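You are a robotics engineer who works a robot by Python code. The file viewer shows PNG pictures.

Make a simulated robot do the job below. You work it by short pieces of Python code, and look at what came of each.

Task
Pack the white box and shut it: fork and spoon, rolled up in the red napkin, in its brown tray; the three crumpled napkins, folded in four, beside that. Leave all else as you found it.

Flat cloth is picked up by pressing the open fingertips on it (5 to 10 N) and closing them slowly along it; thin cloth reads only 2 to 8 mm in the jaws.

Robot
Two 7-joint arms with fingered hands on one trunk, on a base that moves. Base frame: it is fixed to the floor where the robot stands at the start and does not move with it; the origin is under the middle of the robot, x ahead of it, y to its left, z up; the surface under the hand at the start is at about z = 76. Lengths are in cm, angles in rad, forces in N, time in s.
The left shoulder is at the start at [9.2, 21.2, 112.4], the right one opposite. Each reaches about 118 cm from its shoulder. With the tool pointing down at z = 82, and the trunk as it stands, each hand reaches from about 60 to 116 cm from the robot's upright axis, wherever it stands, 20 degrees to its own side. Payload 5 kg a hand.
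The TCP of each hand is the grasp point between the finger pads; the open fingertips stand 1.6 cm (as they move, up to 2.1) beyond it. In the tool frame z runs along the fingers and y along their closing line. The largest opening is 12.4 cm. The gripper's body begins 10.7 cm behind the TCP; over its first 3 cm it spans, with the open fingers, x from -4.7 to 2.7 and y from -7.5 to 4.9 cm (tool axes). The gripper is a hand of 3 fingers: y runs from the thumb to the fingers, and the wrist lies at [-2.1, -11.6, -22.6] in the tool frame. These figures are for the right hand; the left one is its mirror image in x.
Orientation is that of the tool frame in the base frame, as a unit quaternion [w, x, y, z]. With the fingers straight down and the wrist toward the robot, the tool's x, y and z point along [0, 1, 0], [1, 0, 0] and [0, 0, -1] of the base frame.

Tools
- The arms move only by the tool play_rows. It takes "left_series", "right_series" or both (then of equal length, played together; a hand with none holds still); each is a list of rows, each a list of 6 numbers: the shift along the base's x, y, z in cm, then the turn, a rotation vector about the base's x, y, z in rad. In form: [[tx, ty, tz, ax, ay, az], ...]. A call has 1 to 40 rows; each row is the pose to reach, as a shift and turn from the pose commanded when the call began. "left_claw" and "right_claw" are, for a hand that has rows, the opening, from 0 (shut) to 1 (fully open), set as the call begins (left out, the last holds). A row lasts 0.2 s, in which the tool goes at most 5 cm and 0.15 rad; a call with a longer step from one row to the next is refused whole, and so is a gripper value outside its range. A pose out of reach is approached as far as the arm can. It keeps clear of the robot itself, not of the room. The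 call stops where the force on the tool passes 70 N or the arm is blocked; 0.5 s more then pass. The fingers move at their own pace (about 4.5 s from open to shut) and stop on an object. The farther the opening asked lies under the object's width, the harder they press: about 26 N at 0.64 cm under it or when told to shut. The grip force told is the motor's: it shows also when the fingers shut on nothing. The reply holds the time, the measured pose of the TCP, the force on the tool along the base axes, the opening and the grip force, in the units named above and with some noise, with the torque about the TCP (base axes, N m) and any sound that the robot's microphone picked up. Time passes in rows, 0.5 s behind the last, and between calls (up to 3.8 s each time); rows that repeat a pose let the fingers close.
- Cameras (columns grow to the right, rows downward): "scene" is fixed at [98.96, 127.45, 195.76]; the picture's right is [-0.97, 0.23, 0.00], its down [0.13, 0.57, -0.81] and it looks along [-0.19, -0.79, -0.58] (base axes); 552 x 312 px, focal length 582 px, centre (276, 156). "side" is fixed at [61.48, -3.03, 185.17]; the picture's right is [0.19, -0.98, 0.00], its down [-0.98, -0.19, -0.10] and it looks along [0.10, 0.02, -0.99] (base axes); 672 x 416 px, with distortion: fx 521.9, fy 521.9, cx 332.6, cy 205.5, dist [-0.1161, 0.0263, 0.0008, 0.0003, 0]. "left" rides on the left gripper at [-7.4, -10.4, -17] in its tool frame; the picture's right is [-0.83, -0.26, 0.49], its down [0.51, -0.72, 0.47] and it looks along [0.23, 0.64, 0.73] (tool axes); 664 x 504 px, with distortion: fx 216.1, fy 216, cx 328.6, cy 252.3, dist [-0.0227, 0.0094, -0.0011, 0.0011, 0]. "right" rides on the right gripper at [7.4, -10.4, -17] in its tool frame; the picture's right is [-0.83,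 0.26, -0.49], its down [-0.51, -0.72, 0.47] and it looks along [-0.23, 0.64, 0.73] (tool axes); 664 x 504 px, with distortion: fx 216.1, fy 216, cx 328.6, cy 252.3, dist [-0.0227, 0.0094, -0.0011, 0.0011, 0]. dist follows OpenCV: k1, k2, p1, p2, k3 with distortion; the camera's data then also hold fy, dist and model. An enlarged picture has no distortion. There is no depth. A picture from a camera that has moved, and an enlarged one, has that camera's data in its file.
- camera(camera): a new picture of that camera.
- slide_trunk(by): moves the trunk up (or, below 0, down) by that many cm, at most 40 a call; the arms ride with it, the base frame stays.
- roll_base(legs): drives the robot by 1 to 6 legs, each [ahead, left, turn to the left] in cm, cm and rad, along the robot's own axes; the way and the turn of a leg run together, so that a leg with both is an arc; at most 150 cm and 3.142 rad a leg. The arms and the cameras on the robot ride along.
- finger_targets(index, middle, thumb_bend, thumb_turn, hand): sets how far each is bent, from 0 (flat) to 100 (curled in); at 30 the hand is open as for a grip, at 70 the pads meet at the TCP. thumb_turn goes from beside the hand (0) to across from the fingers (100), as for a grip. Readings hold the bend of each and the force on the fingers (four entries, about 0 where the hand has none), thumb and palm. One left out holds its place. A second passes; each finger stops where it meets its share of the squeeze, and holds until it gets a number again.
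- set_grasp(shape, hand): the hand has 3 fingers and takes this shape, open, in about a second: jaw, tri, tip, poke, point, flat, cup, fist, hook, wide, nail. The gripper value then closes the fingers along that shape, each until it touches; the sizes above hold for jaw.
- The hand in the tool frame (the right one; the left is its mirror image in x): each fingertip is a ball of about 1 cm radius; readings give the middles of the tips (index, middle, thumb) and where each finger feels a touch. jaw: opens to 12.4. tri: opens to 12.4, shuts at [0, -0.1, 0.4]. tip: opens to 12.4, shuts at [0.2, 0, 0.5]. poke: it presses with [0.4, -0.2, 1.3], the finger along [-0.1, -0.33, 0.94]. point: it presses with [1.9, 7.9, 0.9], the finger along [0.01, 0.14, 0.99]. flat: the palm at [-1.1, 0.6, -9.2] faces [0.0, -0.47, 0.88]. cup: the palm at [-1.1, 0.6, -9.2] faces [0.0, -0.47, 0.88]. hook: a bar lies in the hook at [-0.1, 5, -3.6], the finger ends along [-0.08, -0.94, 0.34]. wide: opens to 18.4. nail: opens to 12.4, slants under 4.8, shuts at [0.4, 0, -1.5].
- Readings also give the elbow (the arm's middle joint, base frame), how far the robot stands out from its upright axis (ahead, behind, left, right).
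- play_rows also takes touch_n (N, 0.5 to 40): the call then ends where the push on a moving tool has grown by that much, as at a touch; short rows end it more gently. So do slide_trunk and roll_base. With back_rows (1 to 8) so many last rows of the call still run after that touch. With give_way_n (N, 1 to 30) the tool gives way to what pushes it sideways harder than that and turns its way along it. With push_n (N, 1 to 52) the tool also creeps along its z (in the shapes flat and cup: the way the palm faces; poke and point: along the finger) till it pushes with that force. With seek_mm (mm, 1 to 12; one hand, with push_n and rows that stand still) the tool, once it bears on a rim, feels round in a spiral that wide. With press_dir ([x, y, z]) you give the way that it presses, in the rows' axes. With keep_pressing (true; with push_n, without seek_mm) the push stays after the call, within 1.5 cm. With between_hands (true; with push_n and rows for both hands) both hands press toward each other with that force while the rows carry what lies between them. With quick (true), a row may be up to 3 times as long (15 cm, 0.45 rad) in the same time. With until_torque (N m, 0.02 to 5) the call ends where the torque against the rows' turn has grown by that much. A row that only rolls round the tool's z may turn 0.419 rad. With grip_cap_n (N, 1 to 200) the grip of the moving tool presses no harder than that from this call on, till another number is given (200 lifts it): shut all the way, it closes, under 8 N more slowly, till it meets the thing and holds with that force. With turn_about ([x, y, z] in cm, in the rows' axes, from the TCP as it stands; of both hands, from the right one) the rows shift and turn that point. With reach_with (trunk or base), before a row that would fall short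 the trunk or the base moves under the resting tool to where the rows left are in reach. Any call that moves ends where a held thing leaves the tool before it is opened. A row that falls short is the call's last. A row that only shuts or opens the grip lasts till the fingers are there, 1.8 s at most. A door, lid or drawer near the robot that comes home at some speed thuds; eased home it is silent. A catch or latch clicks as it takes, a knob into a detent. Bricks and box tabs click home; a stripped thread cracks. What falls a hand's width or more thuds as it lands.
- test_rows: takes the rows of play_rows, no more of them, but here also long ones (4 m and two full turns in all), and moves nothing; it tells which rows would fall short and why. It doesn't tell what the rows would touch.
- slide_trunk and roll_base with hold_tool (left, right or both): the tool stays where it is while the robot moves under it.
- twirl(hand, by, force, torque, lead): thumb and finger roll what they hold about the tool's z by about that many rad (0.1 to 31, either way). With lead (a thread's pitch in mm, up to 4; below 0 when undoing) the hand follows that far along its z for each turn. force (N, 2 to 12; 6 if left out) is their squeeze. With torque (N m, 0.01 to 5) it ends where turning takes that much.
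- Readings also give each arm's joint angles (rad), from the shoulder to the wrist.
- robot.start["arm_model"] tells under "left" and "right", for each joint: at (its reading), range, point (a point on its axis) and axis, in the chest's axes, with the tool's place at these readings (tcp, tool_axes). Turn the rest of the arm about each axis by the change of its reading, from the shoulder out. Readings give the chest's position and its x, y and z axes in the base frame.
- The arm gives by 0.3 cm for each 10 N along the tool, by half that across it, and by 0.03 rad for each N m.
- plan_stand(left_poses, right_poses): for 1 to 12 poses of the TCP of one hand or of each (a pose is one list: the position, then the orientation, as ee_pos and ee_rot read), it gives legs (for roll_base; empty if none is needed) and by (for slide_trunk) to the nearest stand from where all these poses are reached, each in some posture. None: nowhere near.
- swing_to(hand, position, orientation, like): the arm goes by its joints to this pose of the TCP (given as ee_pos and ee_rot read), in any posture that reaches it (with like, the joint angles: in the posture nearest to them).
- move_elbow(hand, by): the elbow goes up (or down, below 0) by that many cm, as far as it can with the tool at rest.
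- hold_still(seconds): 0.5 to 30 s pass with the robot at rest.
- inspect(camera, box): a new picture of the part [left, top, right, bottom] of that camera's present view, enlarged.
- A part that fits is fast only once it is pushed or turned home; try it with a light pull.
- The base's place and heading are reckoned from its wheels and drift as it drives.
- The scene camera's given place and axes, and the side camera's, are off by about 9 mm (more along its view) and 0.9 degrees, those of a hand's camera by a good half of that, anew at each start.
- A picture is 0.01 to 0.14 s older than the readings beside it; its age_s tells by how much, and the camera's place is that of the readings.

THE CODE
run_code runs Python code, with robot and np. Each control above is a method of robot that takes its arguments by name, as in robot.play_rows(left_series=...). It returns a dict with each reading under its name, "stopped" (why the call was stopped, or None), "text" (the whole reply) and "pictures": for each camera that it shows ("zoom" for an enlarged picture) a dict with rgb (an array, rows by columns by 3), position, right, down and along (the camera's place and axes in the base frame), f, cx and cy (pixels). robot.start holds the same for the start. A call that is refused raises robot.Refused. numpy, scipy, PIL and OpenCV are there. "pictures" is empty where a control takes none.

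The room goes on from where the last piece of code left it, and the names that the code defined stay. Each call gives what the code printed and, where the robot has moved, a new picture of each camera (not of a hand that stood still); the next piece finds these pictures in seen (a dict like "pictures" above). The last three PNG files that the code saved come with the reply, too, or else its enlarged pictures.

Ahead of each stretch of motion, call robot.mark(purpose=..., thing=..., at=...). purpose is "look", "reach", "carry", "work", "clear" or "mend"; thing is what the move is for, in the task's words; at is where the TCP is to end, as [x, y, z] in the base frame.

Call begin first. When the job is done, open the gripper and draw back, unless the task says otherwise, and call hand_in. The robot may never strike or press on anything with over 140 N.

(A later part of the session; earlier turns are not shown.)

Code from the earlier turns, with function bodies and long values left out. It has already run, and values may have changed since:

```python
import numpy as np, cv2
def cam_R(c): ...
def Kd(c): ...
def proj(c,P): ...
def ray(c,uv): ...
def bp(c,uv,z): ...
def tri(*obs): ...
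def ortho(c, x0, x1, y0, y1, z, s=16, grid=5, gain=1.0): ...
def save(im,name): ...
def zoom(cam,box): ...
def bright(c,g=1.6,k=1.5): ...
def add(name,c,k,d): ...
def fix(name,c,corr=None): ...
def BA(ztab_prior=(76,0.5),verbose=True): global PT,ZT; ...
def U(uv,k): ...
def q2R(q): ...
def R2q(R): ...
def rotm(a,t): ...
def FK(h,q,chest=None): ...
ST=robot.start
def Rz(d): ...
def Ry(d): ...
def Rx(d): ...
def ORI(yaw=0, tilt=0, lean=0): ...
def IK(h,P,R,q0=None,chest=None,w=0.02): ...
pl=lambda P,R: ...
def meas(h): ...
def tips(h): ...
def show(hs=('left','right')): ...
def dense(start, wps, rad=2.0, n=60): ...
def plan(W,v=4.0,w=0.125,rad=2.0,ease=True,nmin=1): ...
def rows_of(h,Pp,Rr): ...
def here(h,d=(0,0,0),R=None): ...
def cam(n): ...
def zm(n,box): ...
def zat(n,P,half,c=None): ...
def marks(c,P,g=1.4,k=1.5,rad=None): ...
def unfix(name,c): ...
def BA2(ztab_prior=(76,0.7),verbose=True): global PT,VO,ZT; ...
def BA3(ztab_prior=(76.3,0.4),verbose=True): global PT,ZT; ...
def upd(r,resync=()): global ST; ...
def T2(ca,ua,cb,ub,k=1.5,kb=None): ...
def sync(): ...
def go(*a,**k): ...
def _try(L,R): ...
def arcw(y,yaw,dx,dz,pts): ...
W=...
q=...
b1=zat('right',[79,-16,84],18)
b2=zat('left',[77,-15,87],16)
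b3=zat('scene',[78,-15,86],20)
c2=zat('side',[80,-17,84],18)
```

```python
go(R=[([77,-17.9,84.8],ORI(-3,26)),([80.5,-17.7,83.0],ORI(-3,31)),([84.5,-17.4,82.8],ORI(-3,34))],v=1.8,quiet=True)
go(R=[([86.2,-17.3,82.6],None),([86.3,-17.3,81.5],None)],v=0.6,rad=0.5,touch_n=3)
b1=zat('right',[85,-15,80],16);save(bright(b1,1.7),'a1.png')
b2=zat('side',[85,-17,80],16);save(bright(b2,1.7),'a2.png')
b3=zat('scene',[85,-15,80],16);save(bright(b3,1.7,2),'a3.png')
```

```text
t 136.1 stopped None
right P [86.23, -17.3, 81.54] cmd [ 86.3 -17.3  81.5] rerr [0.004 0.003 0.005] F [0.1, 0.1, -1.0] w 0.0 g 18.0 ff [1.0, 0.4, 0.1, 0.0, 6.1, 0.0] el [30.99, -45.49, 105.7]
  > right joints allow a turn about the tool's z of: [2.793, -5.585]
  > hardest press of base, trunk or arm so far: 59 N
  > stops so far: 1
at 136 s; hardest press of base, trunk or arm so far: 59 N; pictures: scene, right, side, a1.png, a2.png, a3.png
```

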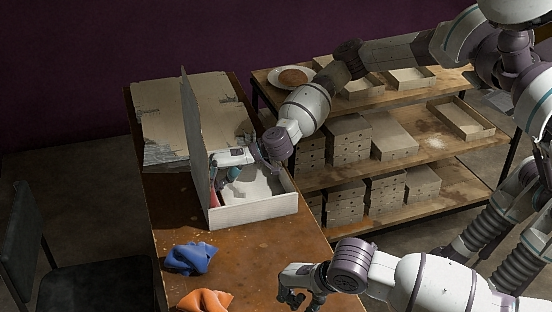

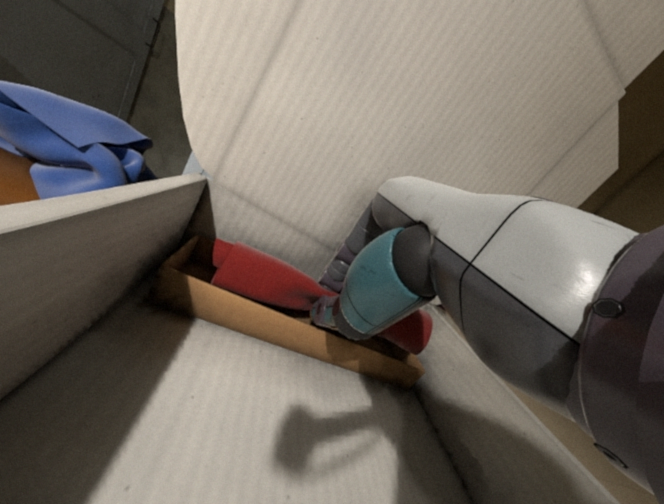

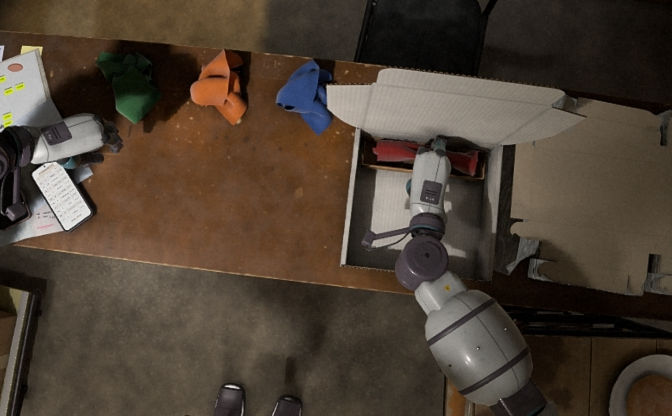

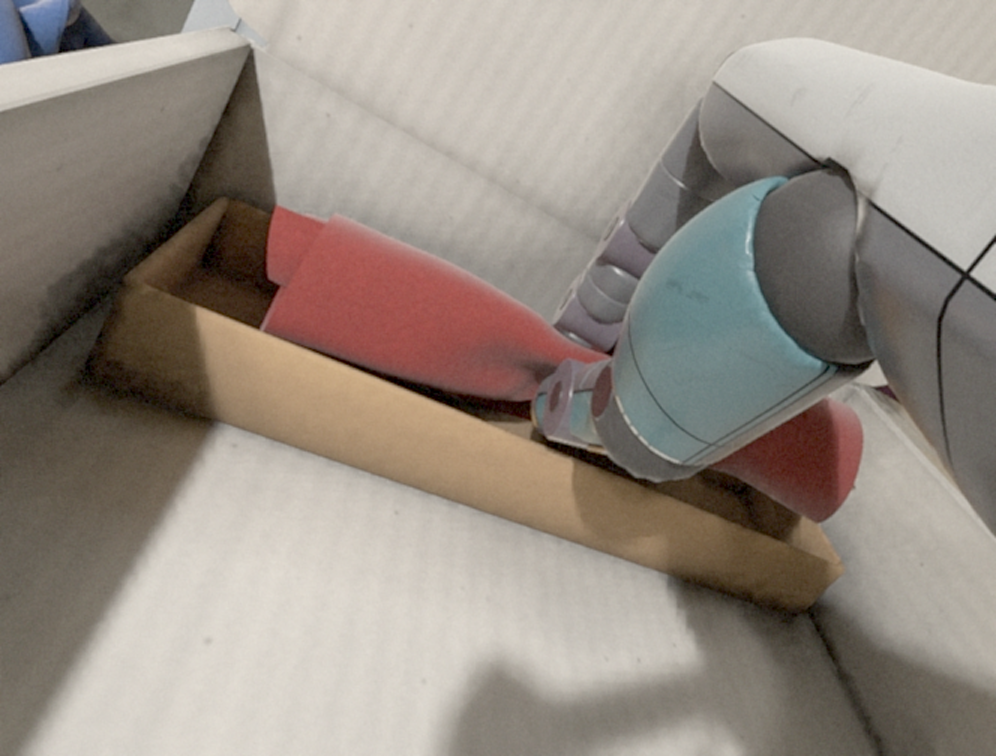

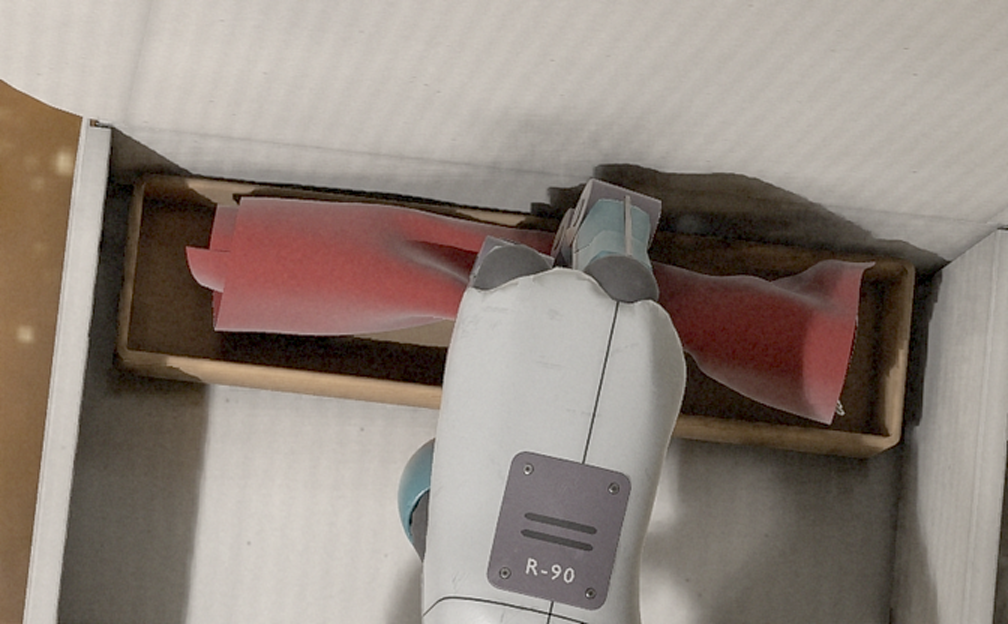

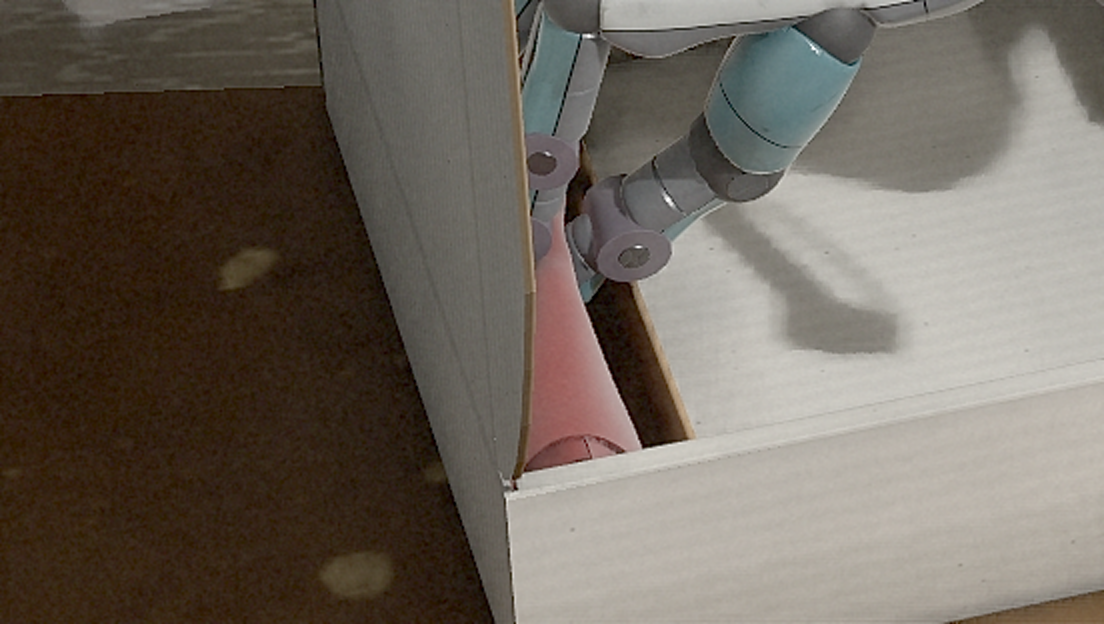

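```python
go(R=[here('right',(-0.1,0,-0.5))],v=0.5,touch_n=2,quiet=True)
robot.mark(purpose='clear',thing='rolled red napkin',at=[79,-12,92])
go(R=[here('right',(-0.25,0,0.3))],rc=1.8,hold=4)
go(R=[here('right',(-1.2,0,3.2)),([79,-12,92],ORI(0,20))],v=2.5)
b1=zat('right',[85,-15,79],16);save(bright(b1,1.7),'a1.png')
b2=zat('side',[85,-17,80],16);save(bright(b2,1.7),'a2.png')
b3=zat('left',[85,-20,79],12);save(bright(b3,1.7),'a3.png')
```

```text
t 138.3 stopped None
right P [85.93, -17.31, 81.42] cmd [ 85.95 -17.3   81.3 ] rerr [-0.001  0.001 -0.   ] F [-0.1, 0.2, 2.2] w 1.79 g 0.0 ff [0.0, 2.2, 0.1, 0.1, 4.1, 0.0] el [30.79, -45.6, 105.59]
  > right joints allow a turn about the tool's z of: [2.793, -5.585]
  > hardest press of base, trunk or arm so far: 59 N
  > stops so far: 1
t 140.3 stopped None
right P [78.94, -11.98, 91.96] cmd [ 79. -12.  92.] rerr [-0.007 -0.002  0.002] F [-0.1, 0.5, -0.5] w 1.92 g 0.1 ff [0.1, 0.0, 0.0, 0.0, 0.0, 0.1] el [32.1, -47.98, 113.0]
  > right joints allow a turn about the tool's z of: [1.92, -0.873]
  > hardest press of base, trunk or arm so far: 59 N
  > stops so far: 1
at 140 s; hardest press of base, trunk or arm so far: 59 N; pictures: scene, right, side, a1.png, a2.png, a3.png
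```

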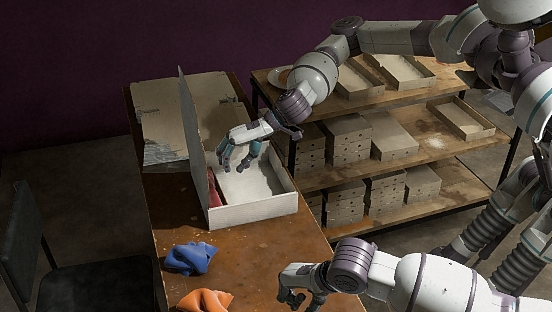

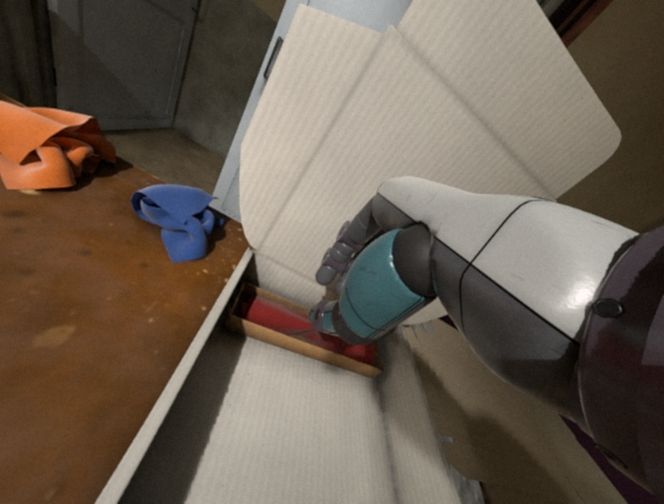

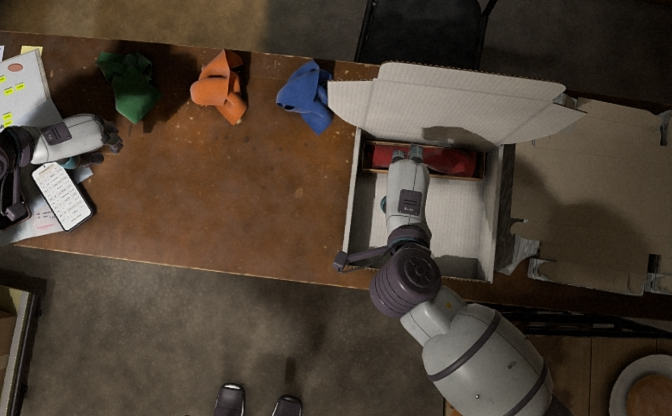

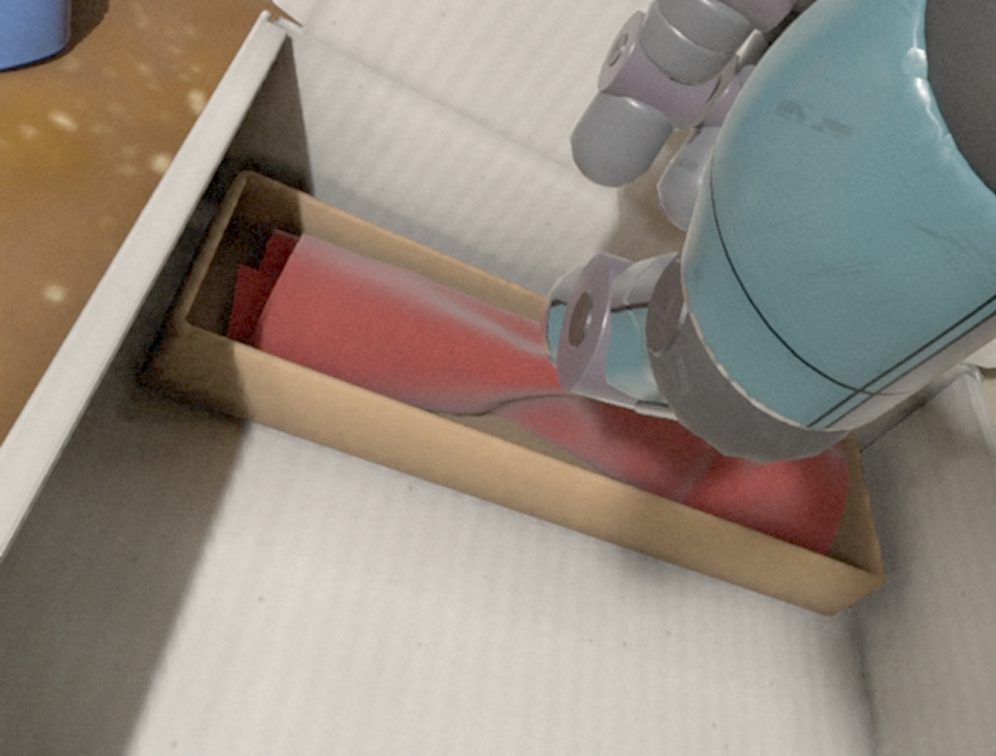

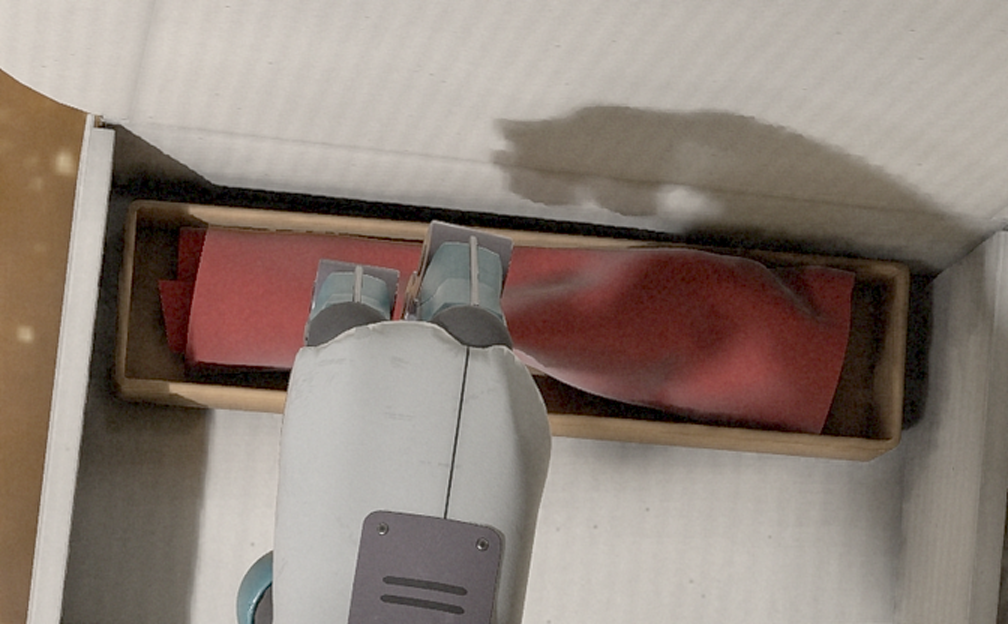

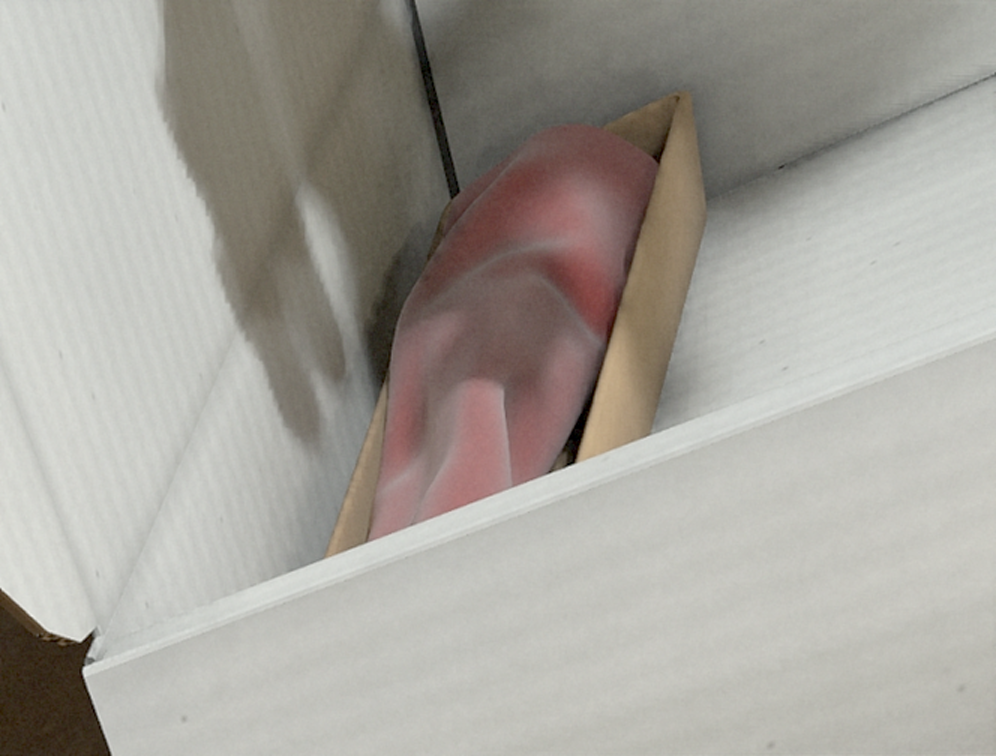

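```python
o1=zat('side',[90,27,78],12);save(bright(o1,1.3),'a1.png')
o2=zat('right',[90,27,78],12);save(bright(o2,1.3),'a2.png')
o3=zat('left',[88,25,78],10);save(bright(o3,1.3),'a3.png')
```

```text
at 140 s; hardest press of base, trunk or arm so far: 59 N; pictures: a1.png, a2.png, a3.png
```

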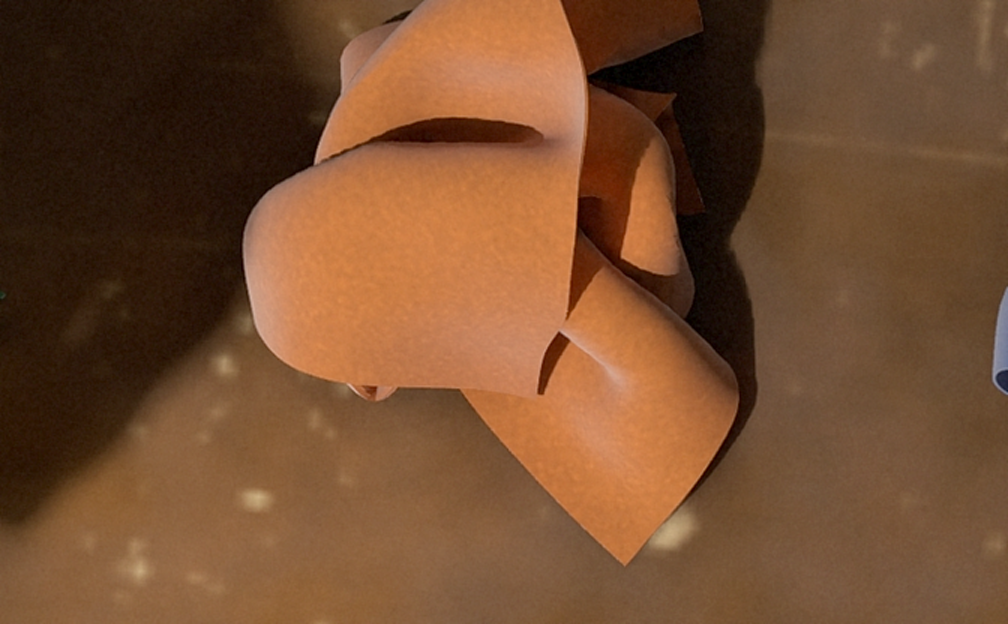

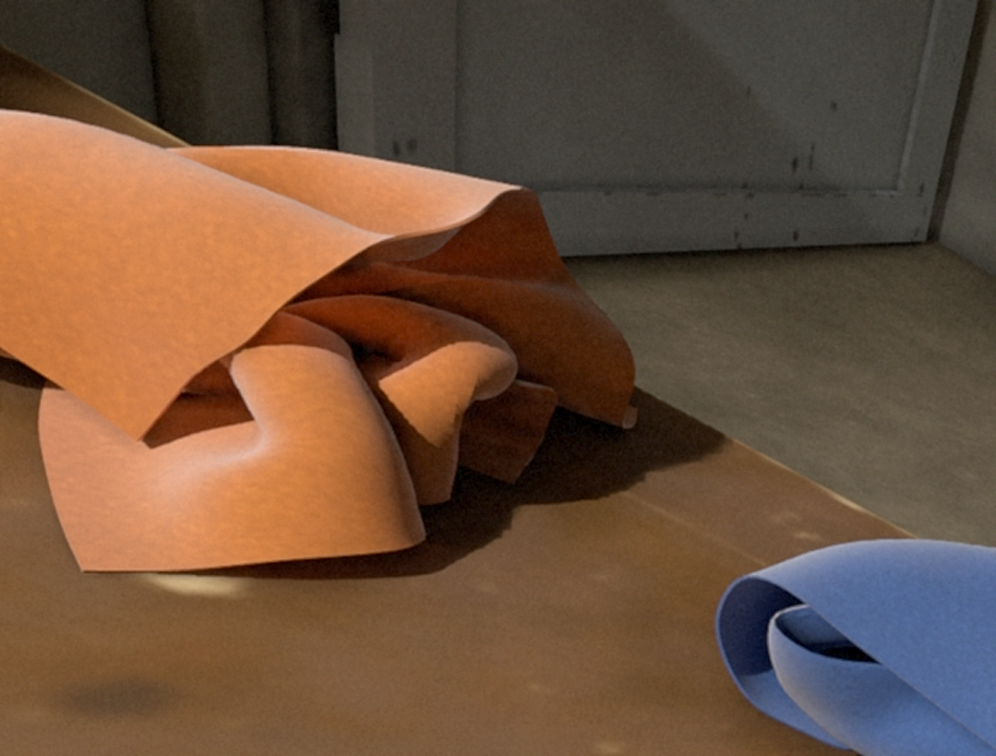

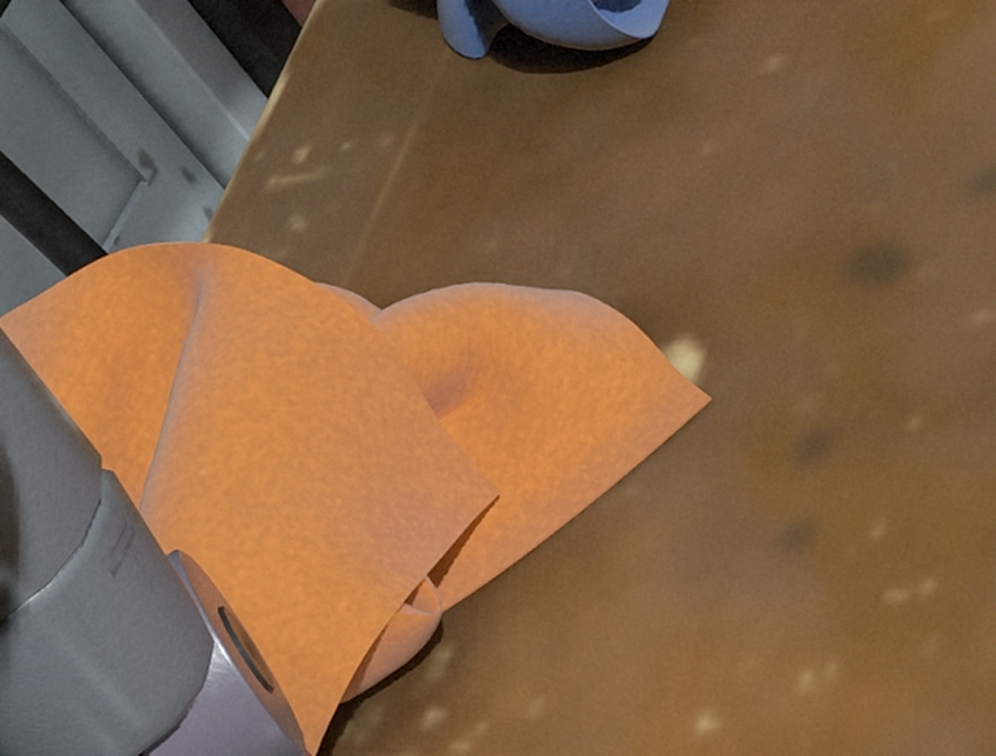

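```python
def T3(*a,k=1.5): return tri(*[(c,U(u,k)) for c,u in a])
print('A',T3((o1,(626,566)),(o2,(81,571)),(o3,(711,399))))
print('B',T3((o1,(544,394)),(o2,(141,439)),(o3,(499,497))))
print('right edge turn',T3((o1,(738,400)),(o2,(425,540))))
print('dimple',T3((o1,(618,378)),(o2,(262,440)),(o3,(470,375))))
print('left edge',bp(o1,U([(461,390),(540,478)],1.5),76.3).round(1),bp(o3,U([(443,612)],1.5),76.3).round(1))
print('C',T3((o1,(702,30)),(o2,(632,425))),'D',T3((o1,(675,93)),(o2,(556,392))),'D2',T3((o1,(704,212)),(o2,(512,484))))
g1=zat('side',[90,49,78],13);save(bright(g1,1.8),'a1.png')
g2=zat('scene',[92,18,78],20);save(bright(g2,1.4,2),'a2.png')
```

```text
A (array([85.05, 23.47, 76.16]), [array([-0.9, -2.5]), array([-15.3,  11.2]), array([-12.5,  -7.6])])
B (array([88.78, 26.43, 76.62]), [array([-3.7, -2.3]), array([-11.4,  13. ]), array([-13.5, -10.3])])
right edge turn (array([89.42, 20.95, 78.04]), [array([ 7.6, -5. ]), array([-14.,  -2.])])
dimple (array([89.39, 24.42, 78.  ]), [array([-4.1, -7.6]), array([-10.8,   9.9]), array([-4.5, -9.8])])
left edge [[88.5 28.4 76.3]
 [86.7 26.  76.3]] [[88.4 29.4 76.3]]
C (array([98.5 , 23.96, 77.69]), [array([ 7.3, -3.9]), array([-9.4, -2.3])]) D (array([96.24, 24.01, 79.08]), [array([ 4. , -2.3]), array([-5.8, -1.4])]) D2 (array([94.09, 23.13, 77.05]), [array([ 4.8, -2.9]), array([-7.4, -1.4])])
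at 140 s; hardest press of base, trunk or arm so far: 59 N; pictures: a1.png, a2.png
```

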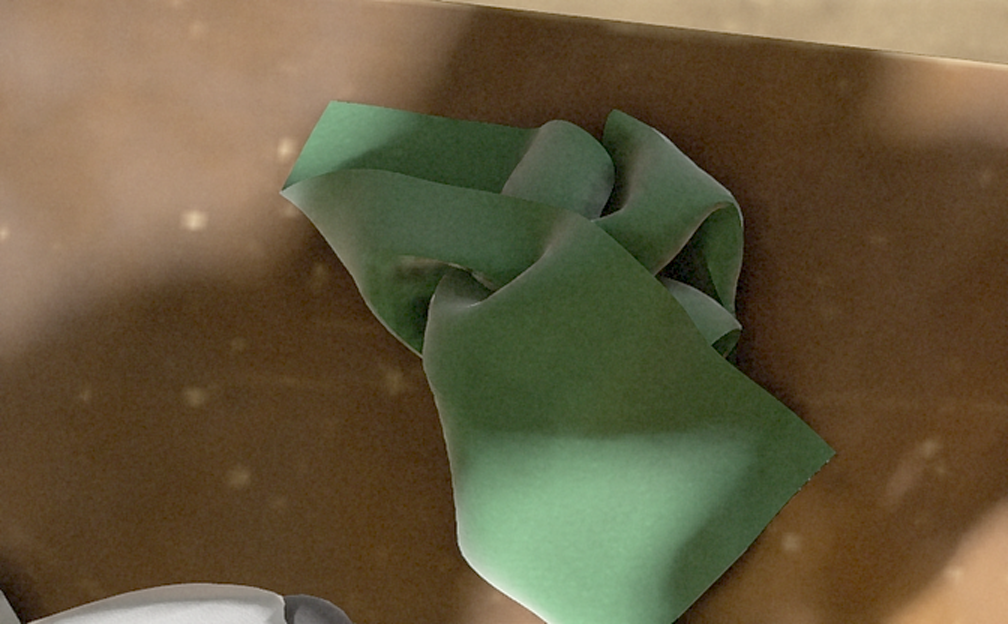

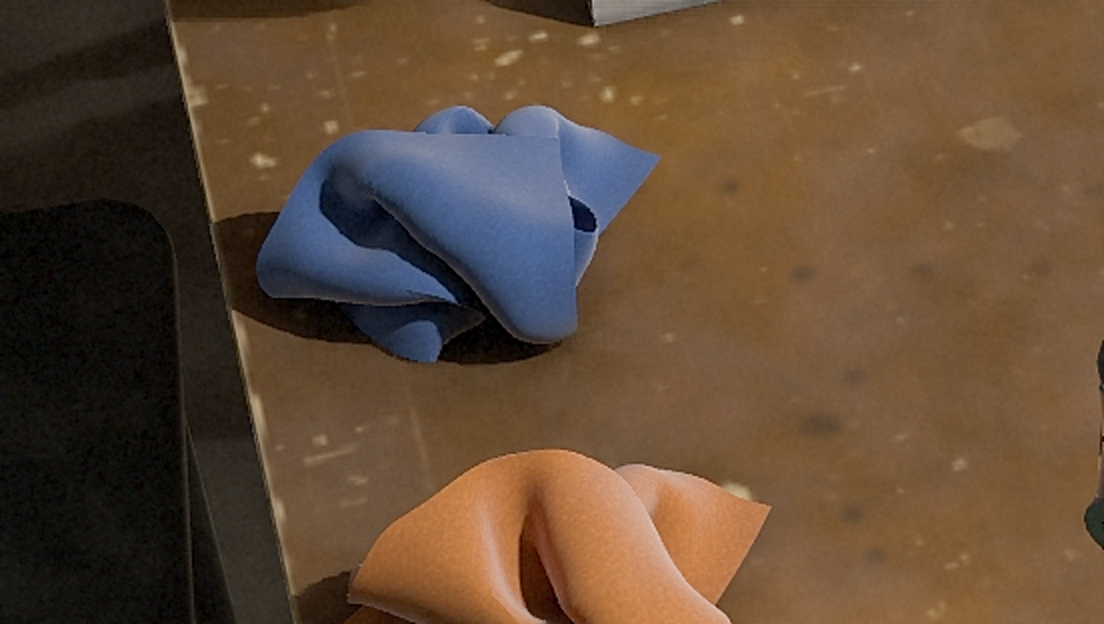

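```python
robot.mark(purpose='reach',thing="orange napkin's corner",at=[87.0,24.0,77.4])
L=[([84,28,87],ORI(-70)),([86.95,24.0,79.6],ORI(-77.5))]
R=[([72,-8,95],ORI(15,22)),([65,0,96],ORI(30,25))]
go(L=L,R=R,lc=2.4,rc=5,v=3)
print(tips('left').round(2))
b2=zat('left',[87,24,77],7);save(marks(b2,[[*p[:2],75.9] for p in tips('left')[[0,2]]],1.3),'a1.png')
b1=zat('right',[88,24,78],8);save(marks(b1,tips('left')[[0,2]],1.3),'a2.png')
```

```text
t 143.1 stopped None
left P [87.02, 24.02, 79.6] cmd [86.95 24.   79.6 ] rerr [ 0.    -0.004  0.002] F [0.1, -0.2, 0.1] w 2.37 g 0.0 ff [0.0, 0.0, 0.0, 0.0, 0.0, 0.0] el [44.8, 50.7, 102.7]
right P [64.96, 0.05, 96.04] cmd [65.  0. 96.] rerr [ 0.004  0.004 -0.003] F [0.1, 0.4, -0.2] w 4.9 g 0.0 ff [0.0, 0.0, 0.0, 0.1, 0.0, 0.2] el [28.2, -50.91, 115.0]
  > left joints allow a turn about the tool's z of: [0.873, -2.793]
  > right joints allow a turn about the tool's z of: [2.094, -0.524]
  > hardest press of base, trunk or arm so far: 59 N
  > stops so far: 1
[[87.24 21.88 79.11]
 [88.16 24.87 85.36]
 [86.53 26.27 79.13]]
at 143 s; hardest press of base, trunk or arm so far: 59 N; pictures: scene, right, left, side, a1.png, a2.png
```

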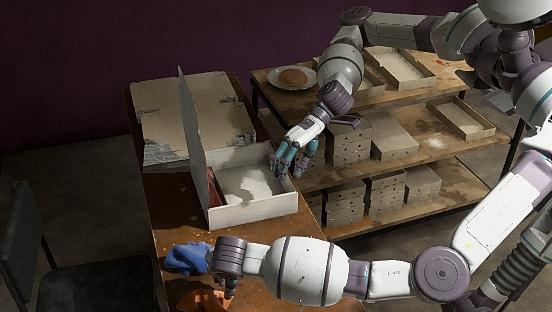

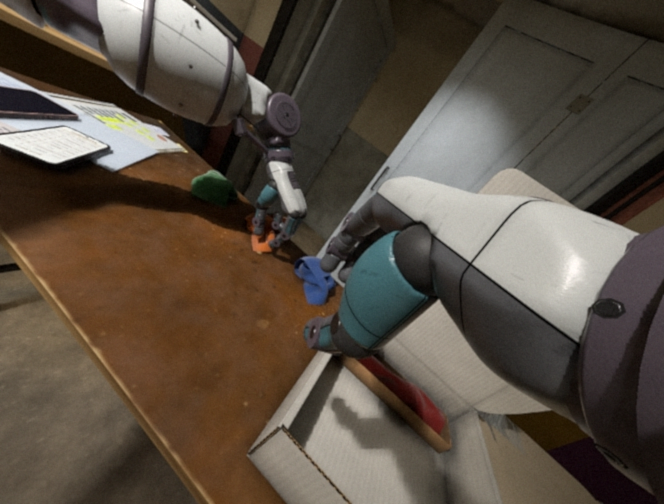

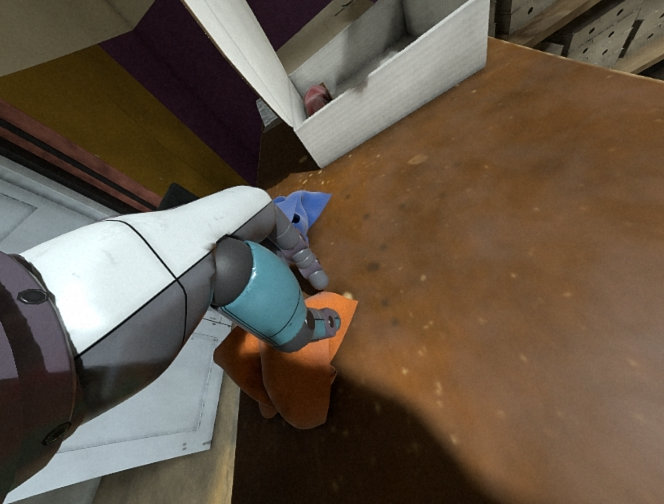

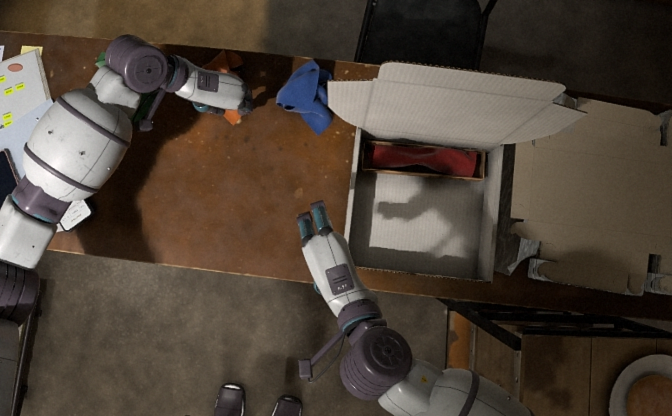

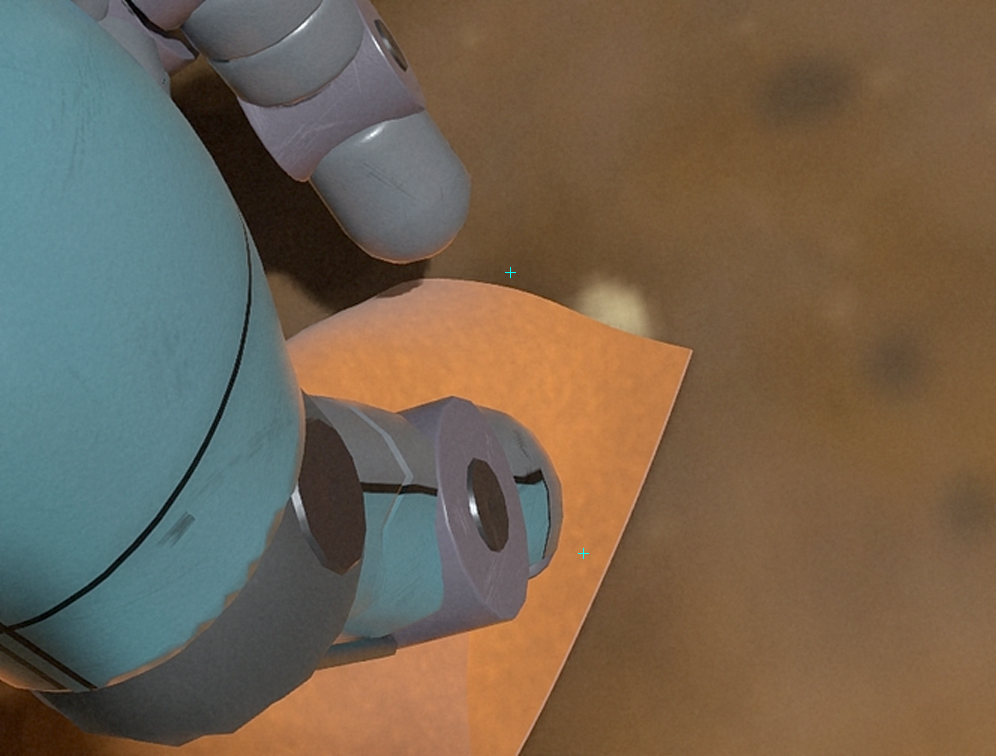

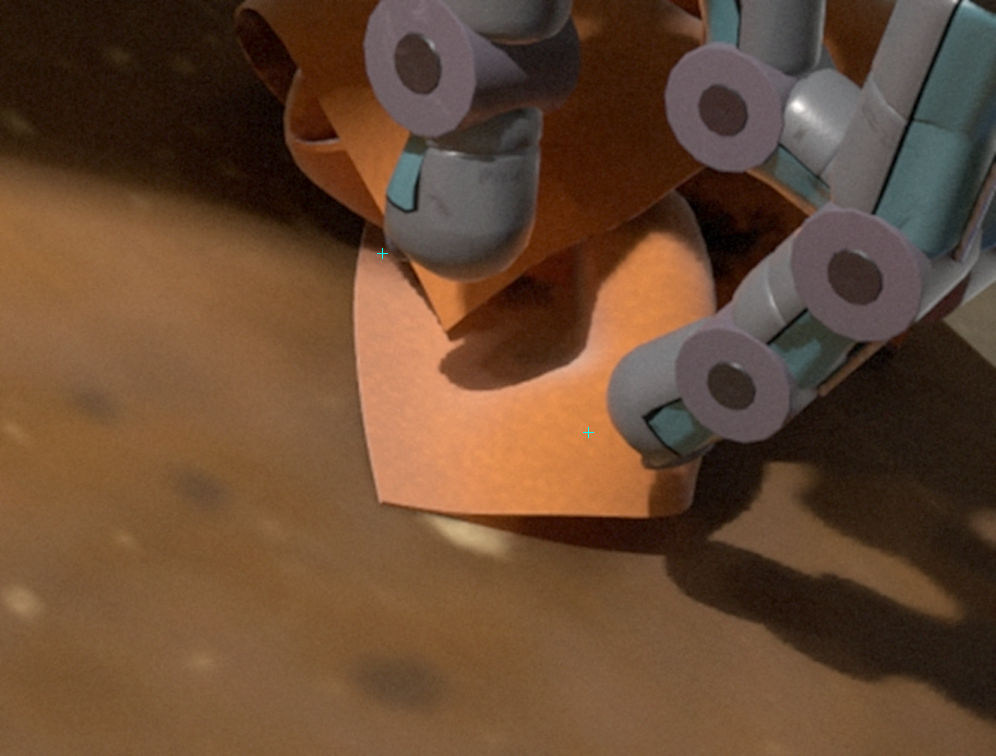

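```python
go(L=[here('left',(0.3,0.45,-1.0)),here('left',(0.3,0.45,-1.9))],push_n=7,hold=3,v=1.2)
go(L=[here('left')],push_n=7,lc=0,hold=6,grip_cap_n=22);print(ST['left_fingertips'])
b2=zat('left',[87,24,77],7);save(bright(b2,1.3),'a1.png')
b1=zat('right',[88,24,78],8);save(bright(b1,1.3),'a2.png')
```

```text
t 144.8 stopped None
left P [87.15, 24.37, 77.24] cmd [87.17 24.38 77.  ] rerr [-0.004 -0.002 -0.   ] F [-1.2, -0.4, 8.1] w 2.24 g 0.0 ff [8.1, 0.0, 0.0, 0.0, 0.0, 0.0] el [44.59, 49.99, 101.9]
  > left joints allow a turn about the tool's z of: [0.698, -3.491]
  > hardest press of base, trunk or arm so far: 59 N
  > stops so far: 1
t 147.8 stopped None
left P [87.1, 24.43, 77.23] cmd [87.14 24.43 77.03] rerr [0.002 0.    0.002] F [-2.4, 0.3, 6.5] w 0.0 g 21.8 ff [0.0, 0.1, 0.0, 0.1, 0.1, 0.0] el [44.59, 49.99, 101.9]
  > left joints allow a turn about the tool's z of: [0.698, -3.491]
  > hardest press of base, trunk or arm so far: 59 N
  > stops so far: 1
[[-0.39, 0.56, 0.58], [1.22, -0.35, -7.07], [0.12, -0.82, 0.39]]
at 149 s; hardest press of base, trunk or arm so far: 59 N; pictures: scene, left, side, a1.png, a2.png
```

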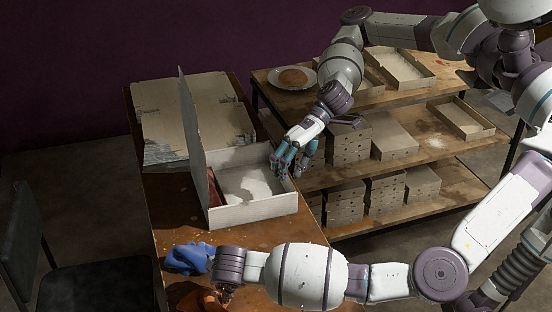

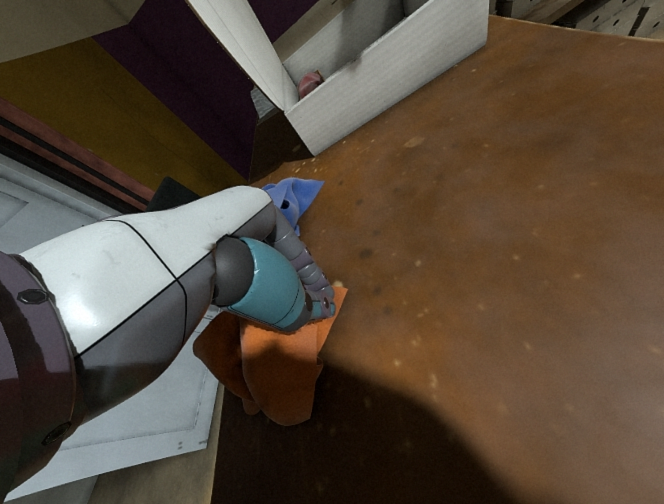

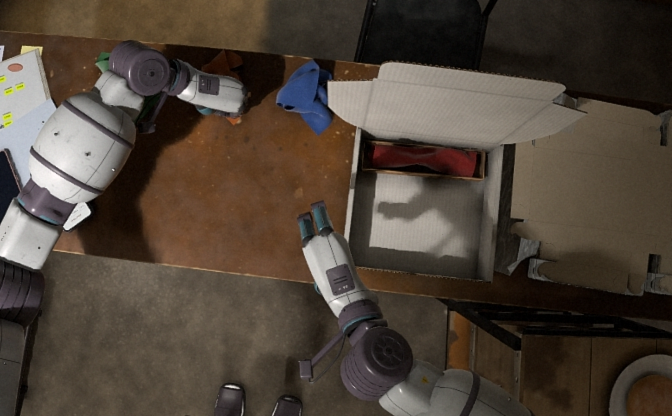

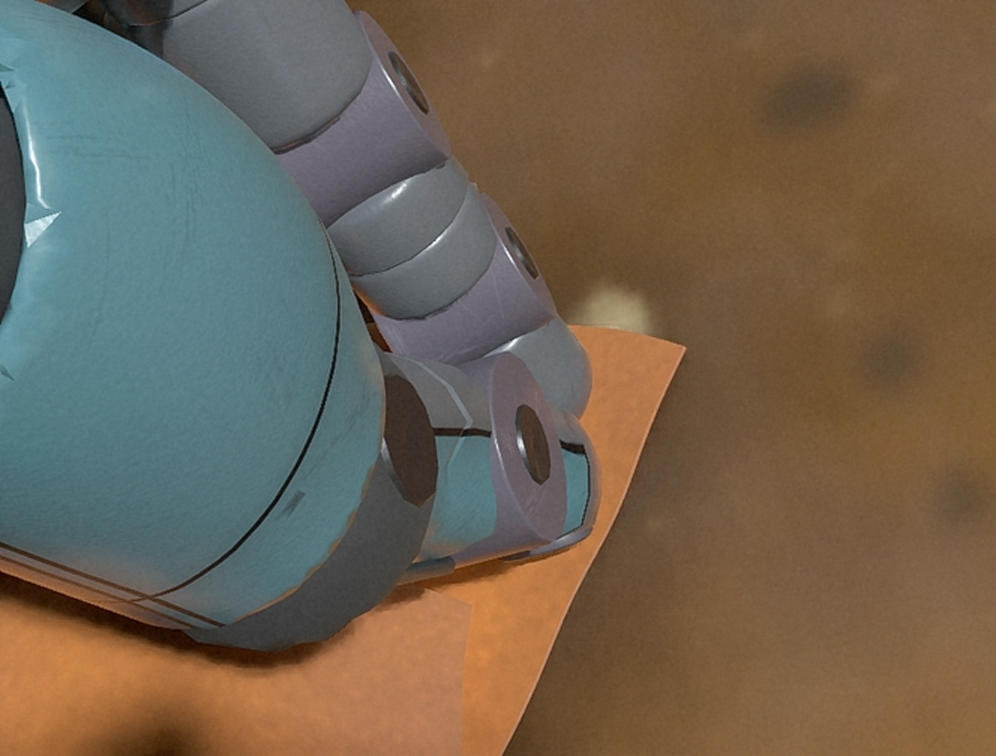

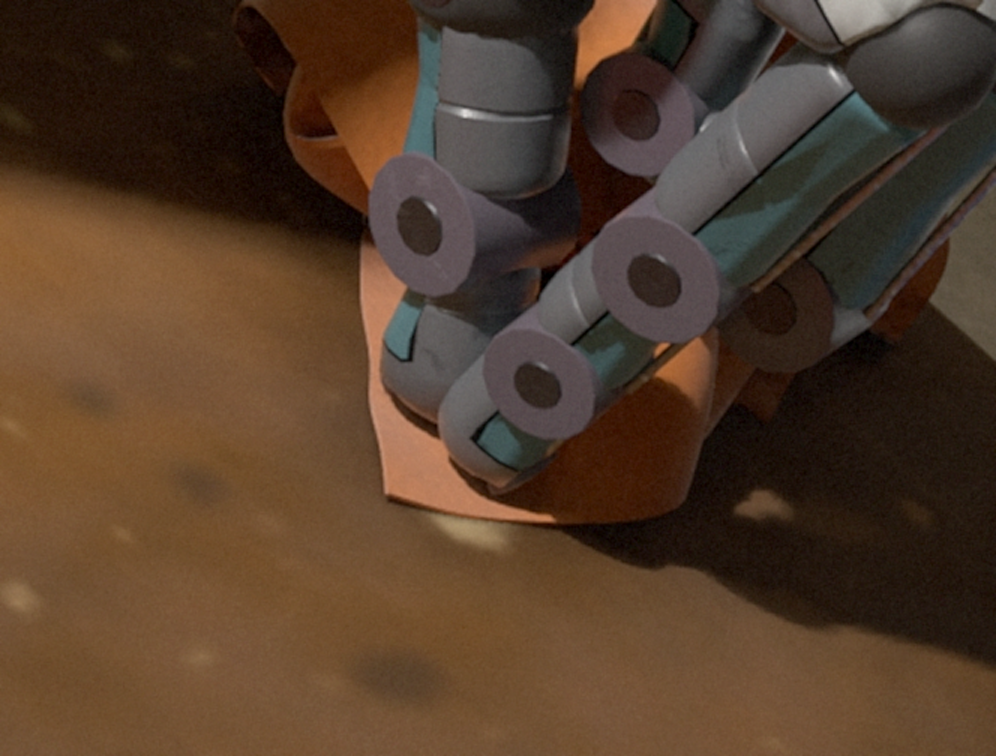

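```python
print(bp(o1,U([(725,395),(660,330),(600,265)],1.5),78.6).round(1))
robot.mark(purpose='mend',thing='orange napkin, missed pinch',at=[89.5,22.6,77.7])
go(L=[here('left',(0,0,2.6)),([89.4,22.6,81.5],ORI(-50)),([89.5,22.5,77.9],ORI(-45))],lc=4.6,v=1.6,w=0.09)
print(tips('left').round(2))
b2=zat('left',[90,23,77],8);save(bright(b2,1.5),'a1.png')
b1=zat('right',[90,23,78],9);save(bright(b1,1.5),'a2.png')
```

```text
[[89.1 21.4 78.6]
 [90.4 23.3 78.6]
 [91.7 25.1 78.6]]
t 151.2 stopped None
left P [89.54, 22.51, 77.74] cmd [89.5 22.5 77.9] rerr [-0.006 -0.002 -0.001] F [0.5, -0.1, -0.3] w 4.61 g 0.0 ff [0.0, 0.1, 0.1, 0.0, 0.0, 0.0] el [42.88, 51.4, 100.5]
  > left joints allow a turn about the tool's z of: [1.047, -2.793]
  > hardest press of base, trunk or arm so far: 59 N
  > stops so far: 1
[[91.86 20.23 77.16]
 [90.01 23.67 83.4 ]
 [87.13 24.91 77.42]]
at 151 s; hardest press of base, trunk or arm so far: 59 N; pictures: scene, left, side, a1.png, a2.png
```

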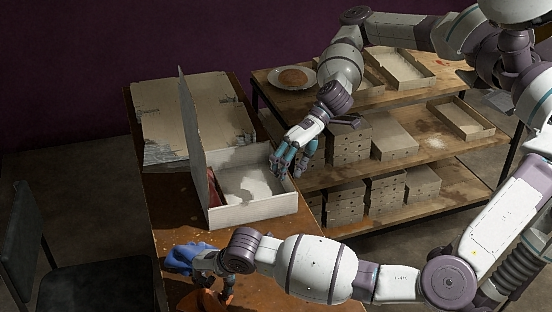

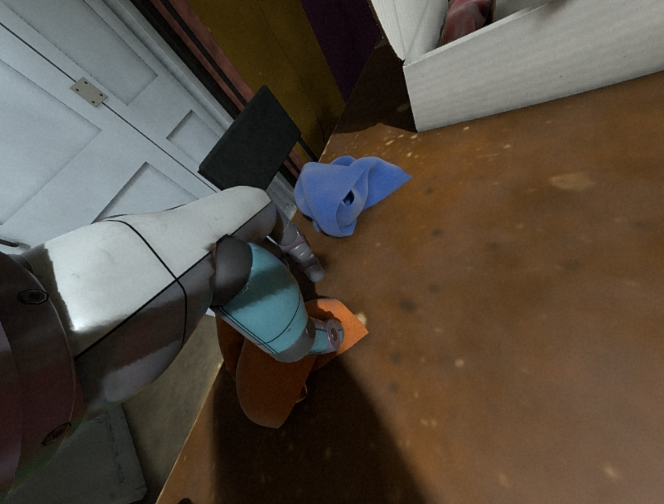

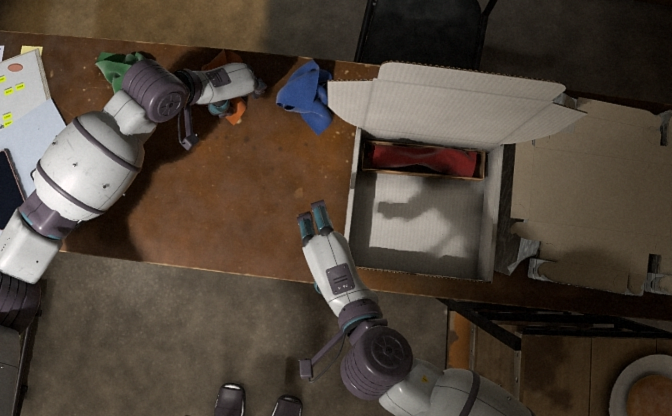

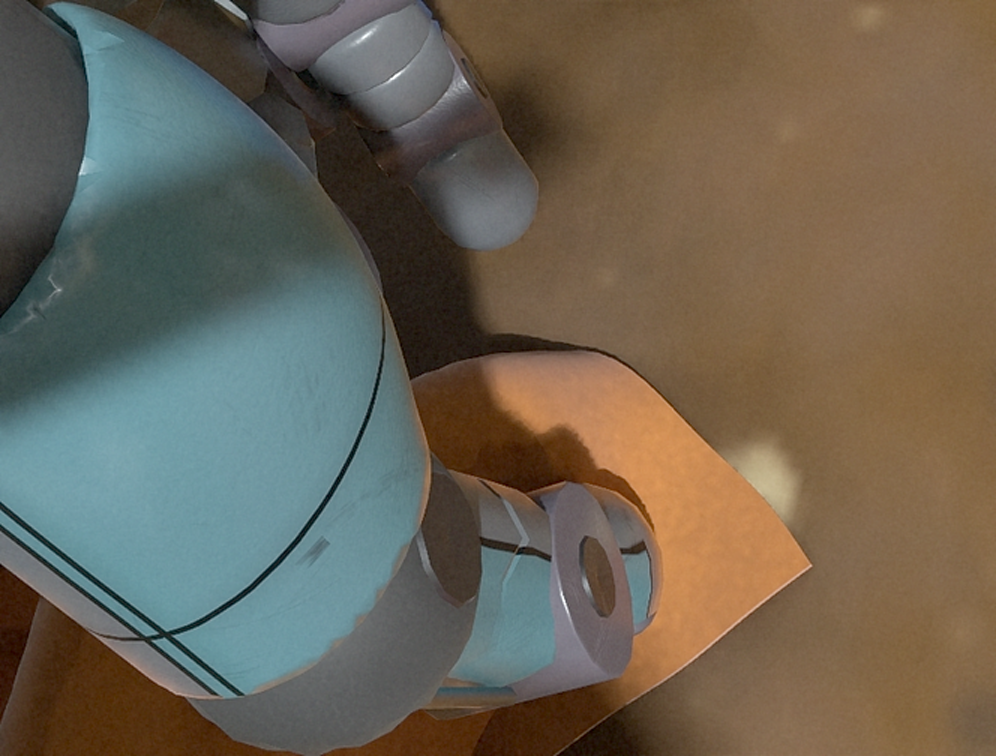

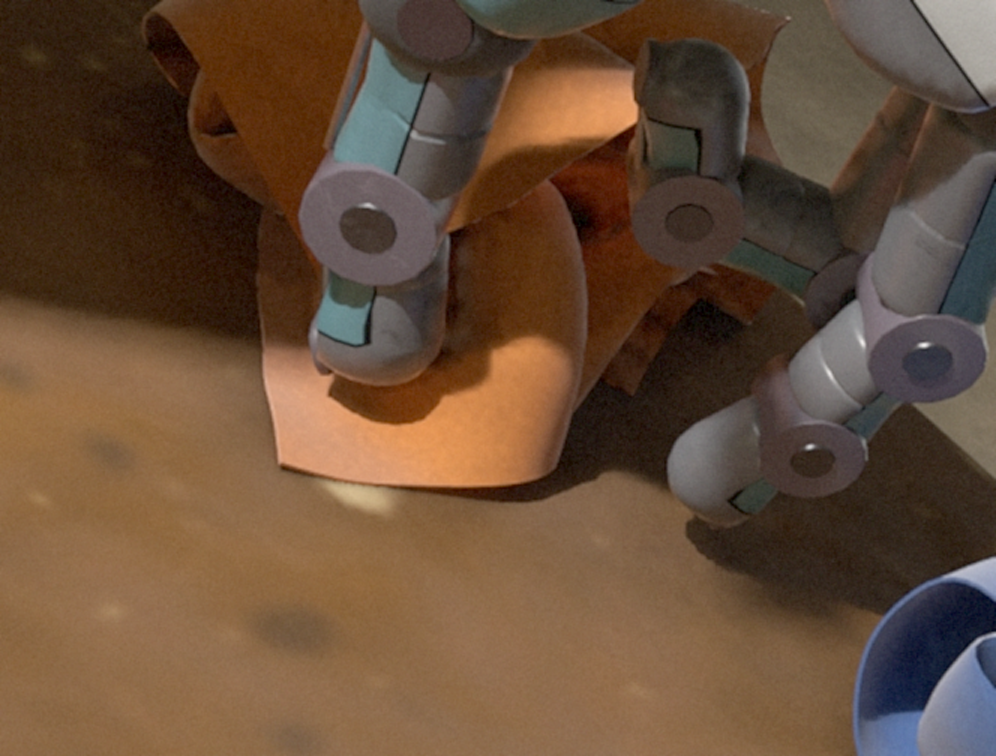

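```python
go(L=[here('left',(-0.35,0.65,-0.25))],lc=0,hold=9,grip_cap_n=22);print(ST['left_fingertips'])
b2=zat('left',[90,23,77],8);save(bright(b2,1.5),'a1.png')
b1=zat('right',[90,23,78],9);save(bright(b1,1.5),'a2.png')
```

```text
t 153.7 stopped None
left P [89.16, 23.18, 77.67] cmd [89.15 23.15 77.65] rerr [ 0.    -0.    -0.003] F [0.3, 0.0, -0.1] w 0.0 g 19.5 ff [0.1, 0.0, 0.0, 0.0, 0.1, 0.1] el [42.5, 52.1, 100.38]
  > left joints allow a turn about the tool's z of: [1.047, -2.793]
  > hardest press of base, trunk or arm so far: 59 N
  > stops so far: 1
[[-0.37, 0.91, 0.61], [1.14, -0.46, -5.67], [-0.03, -0.85, 0.5]]
at 154 s; hardest press of base, trunk or arm so far: 59 N; pictures: scene, left, side, a1.png, a2.png
```

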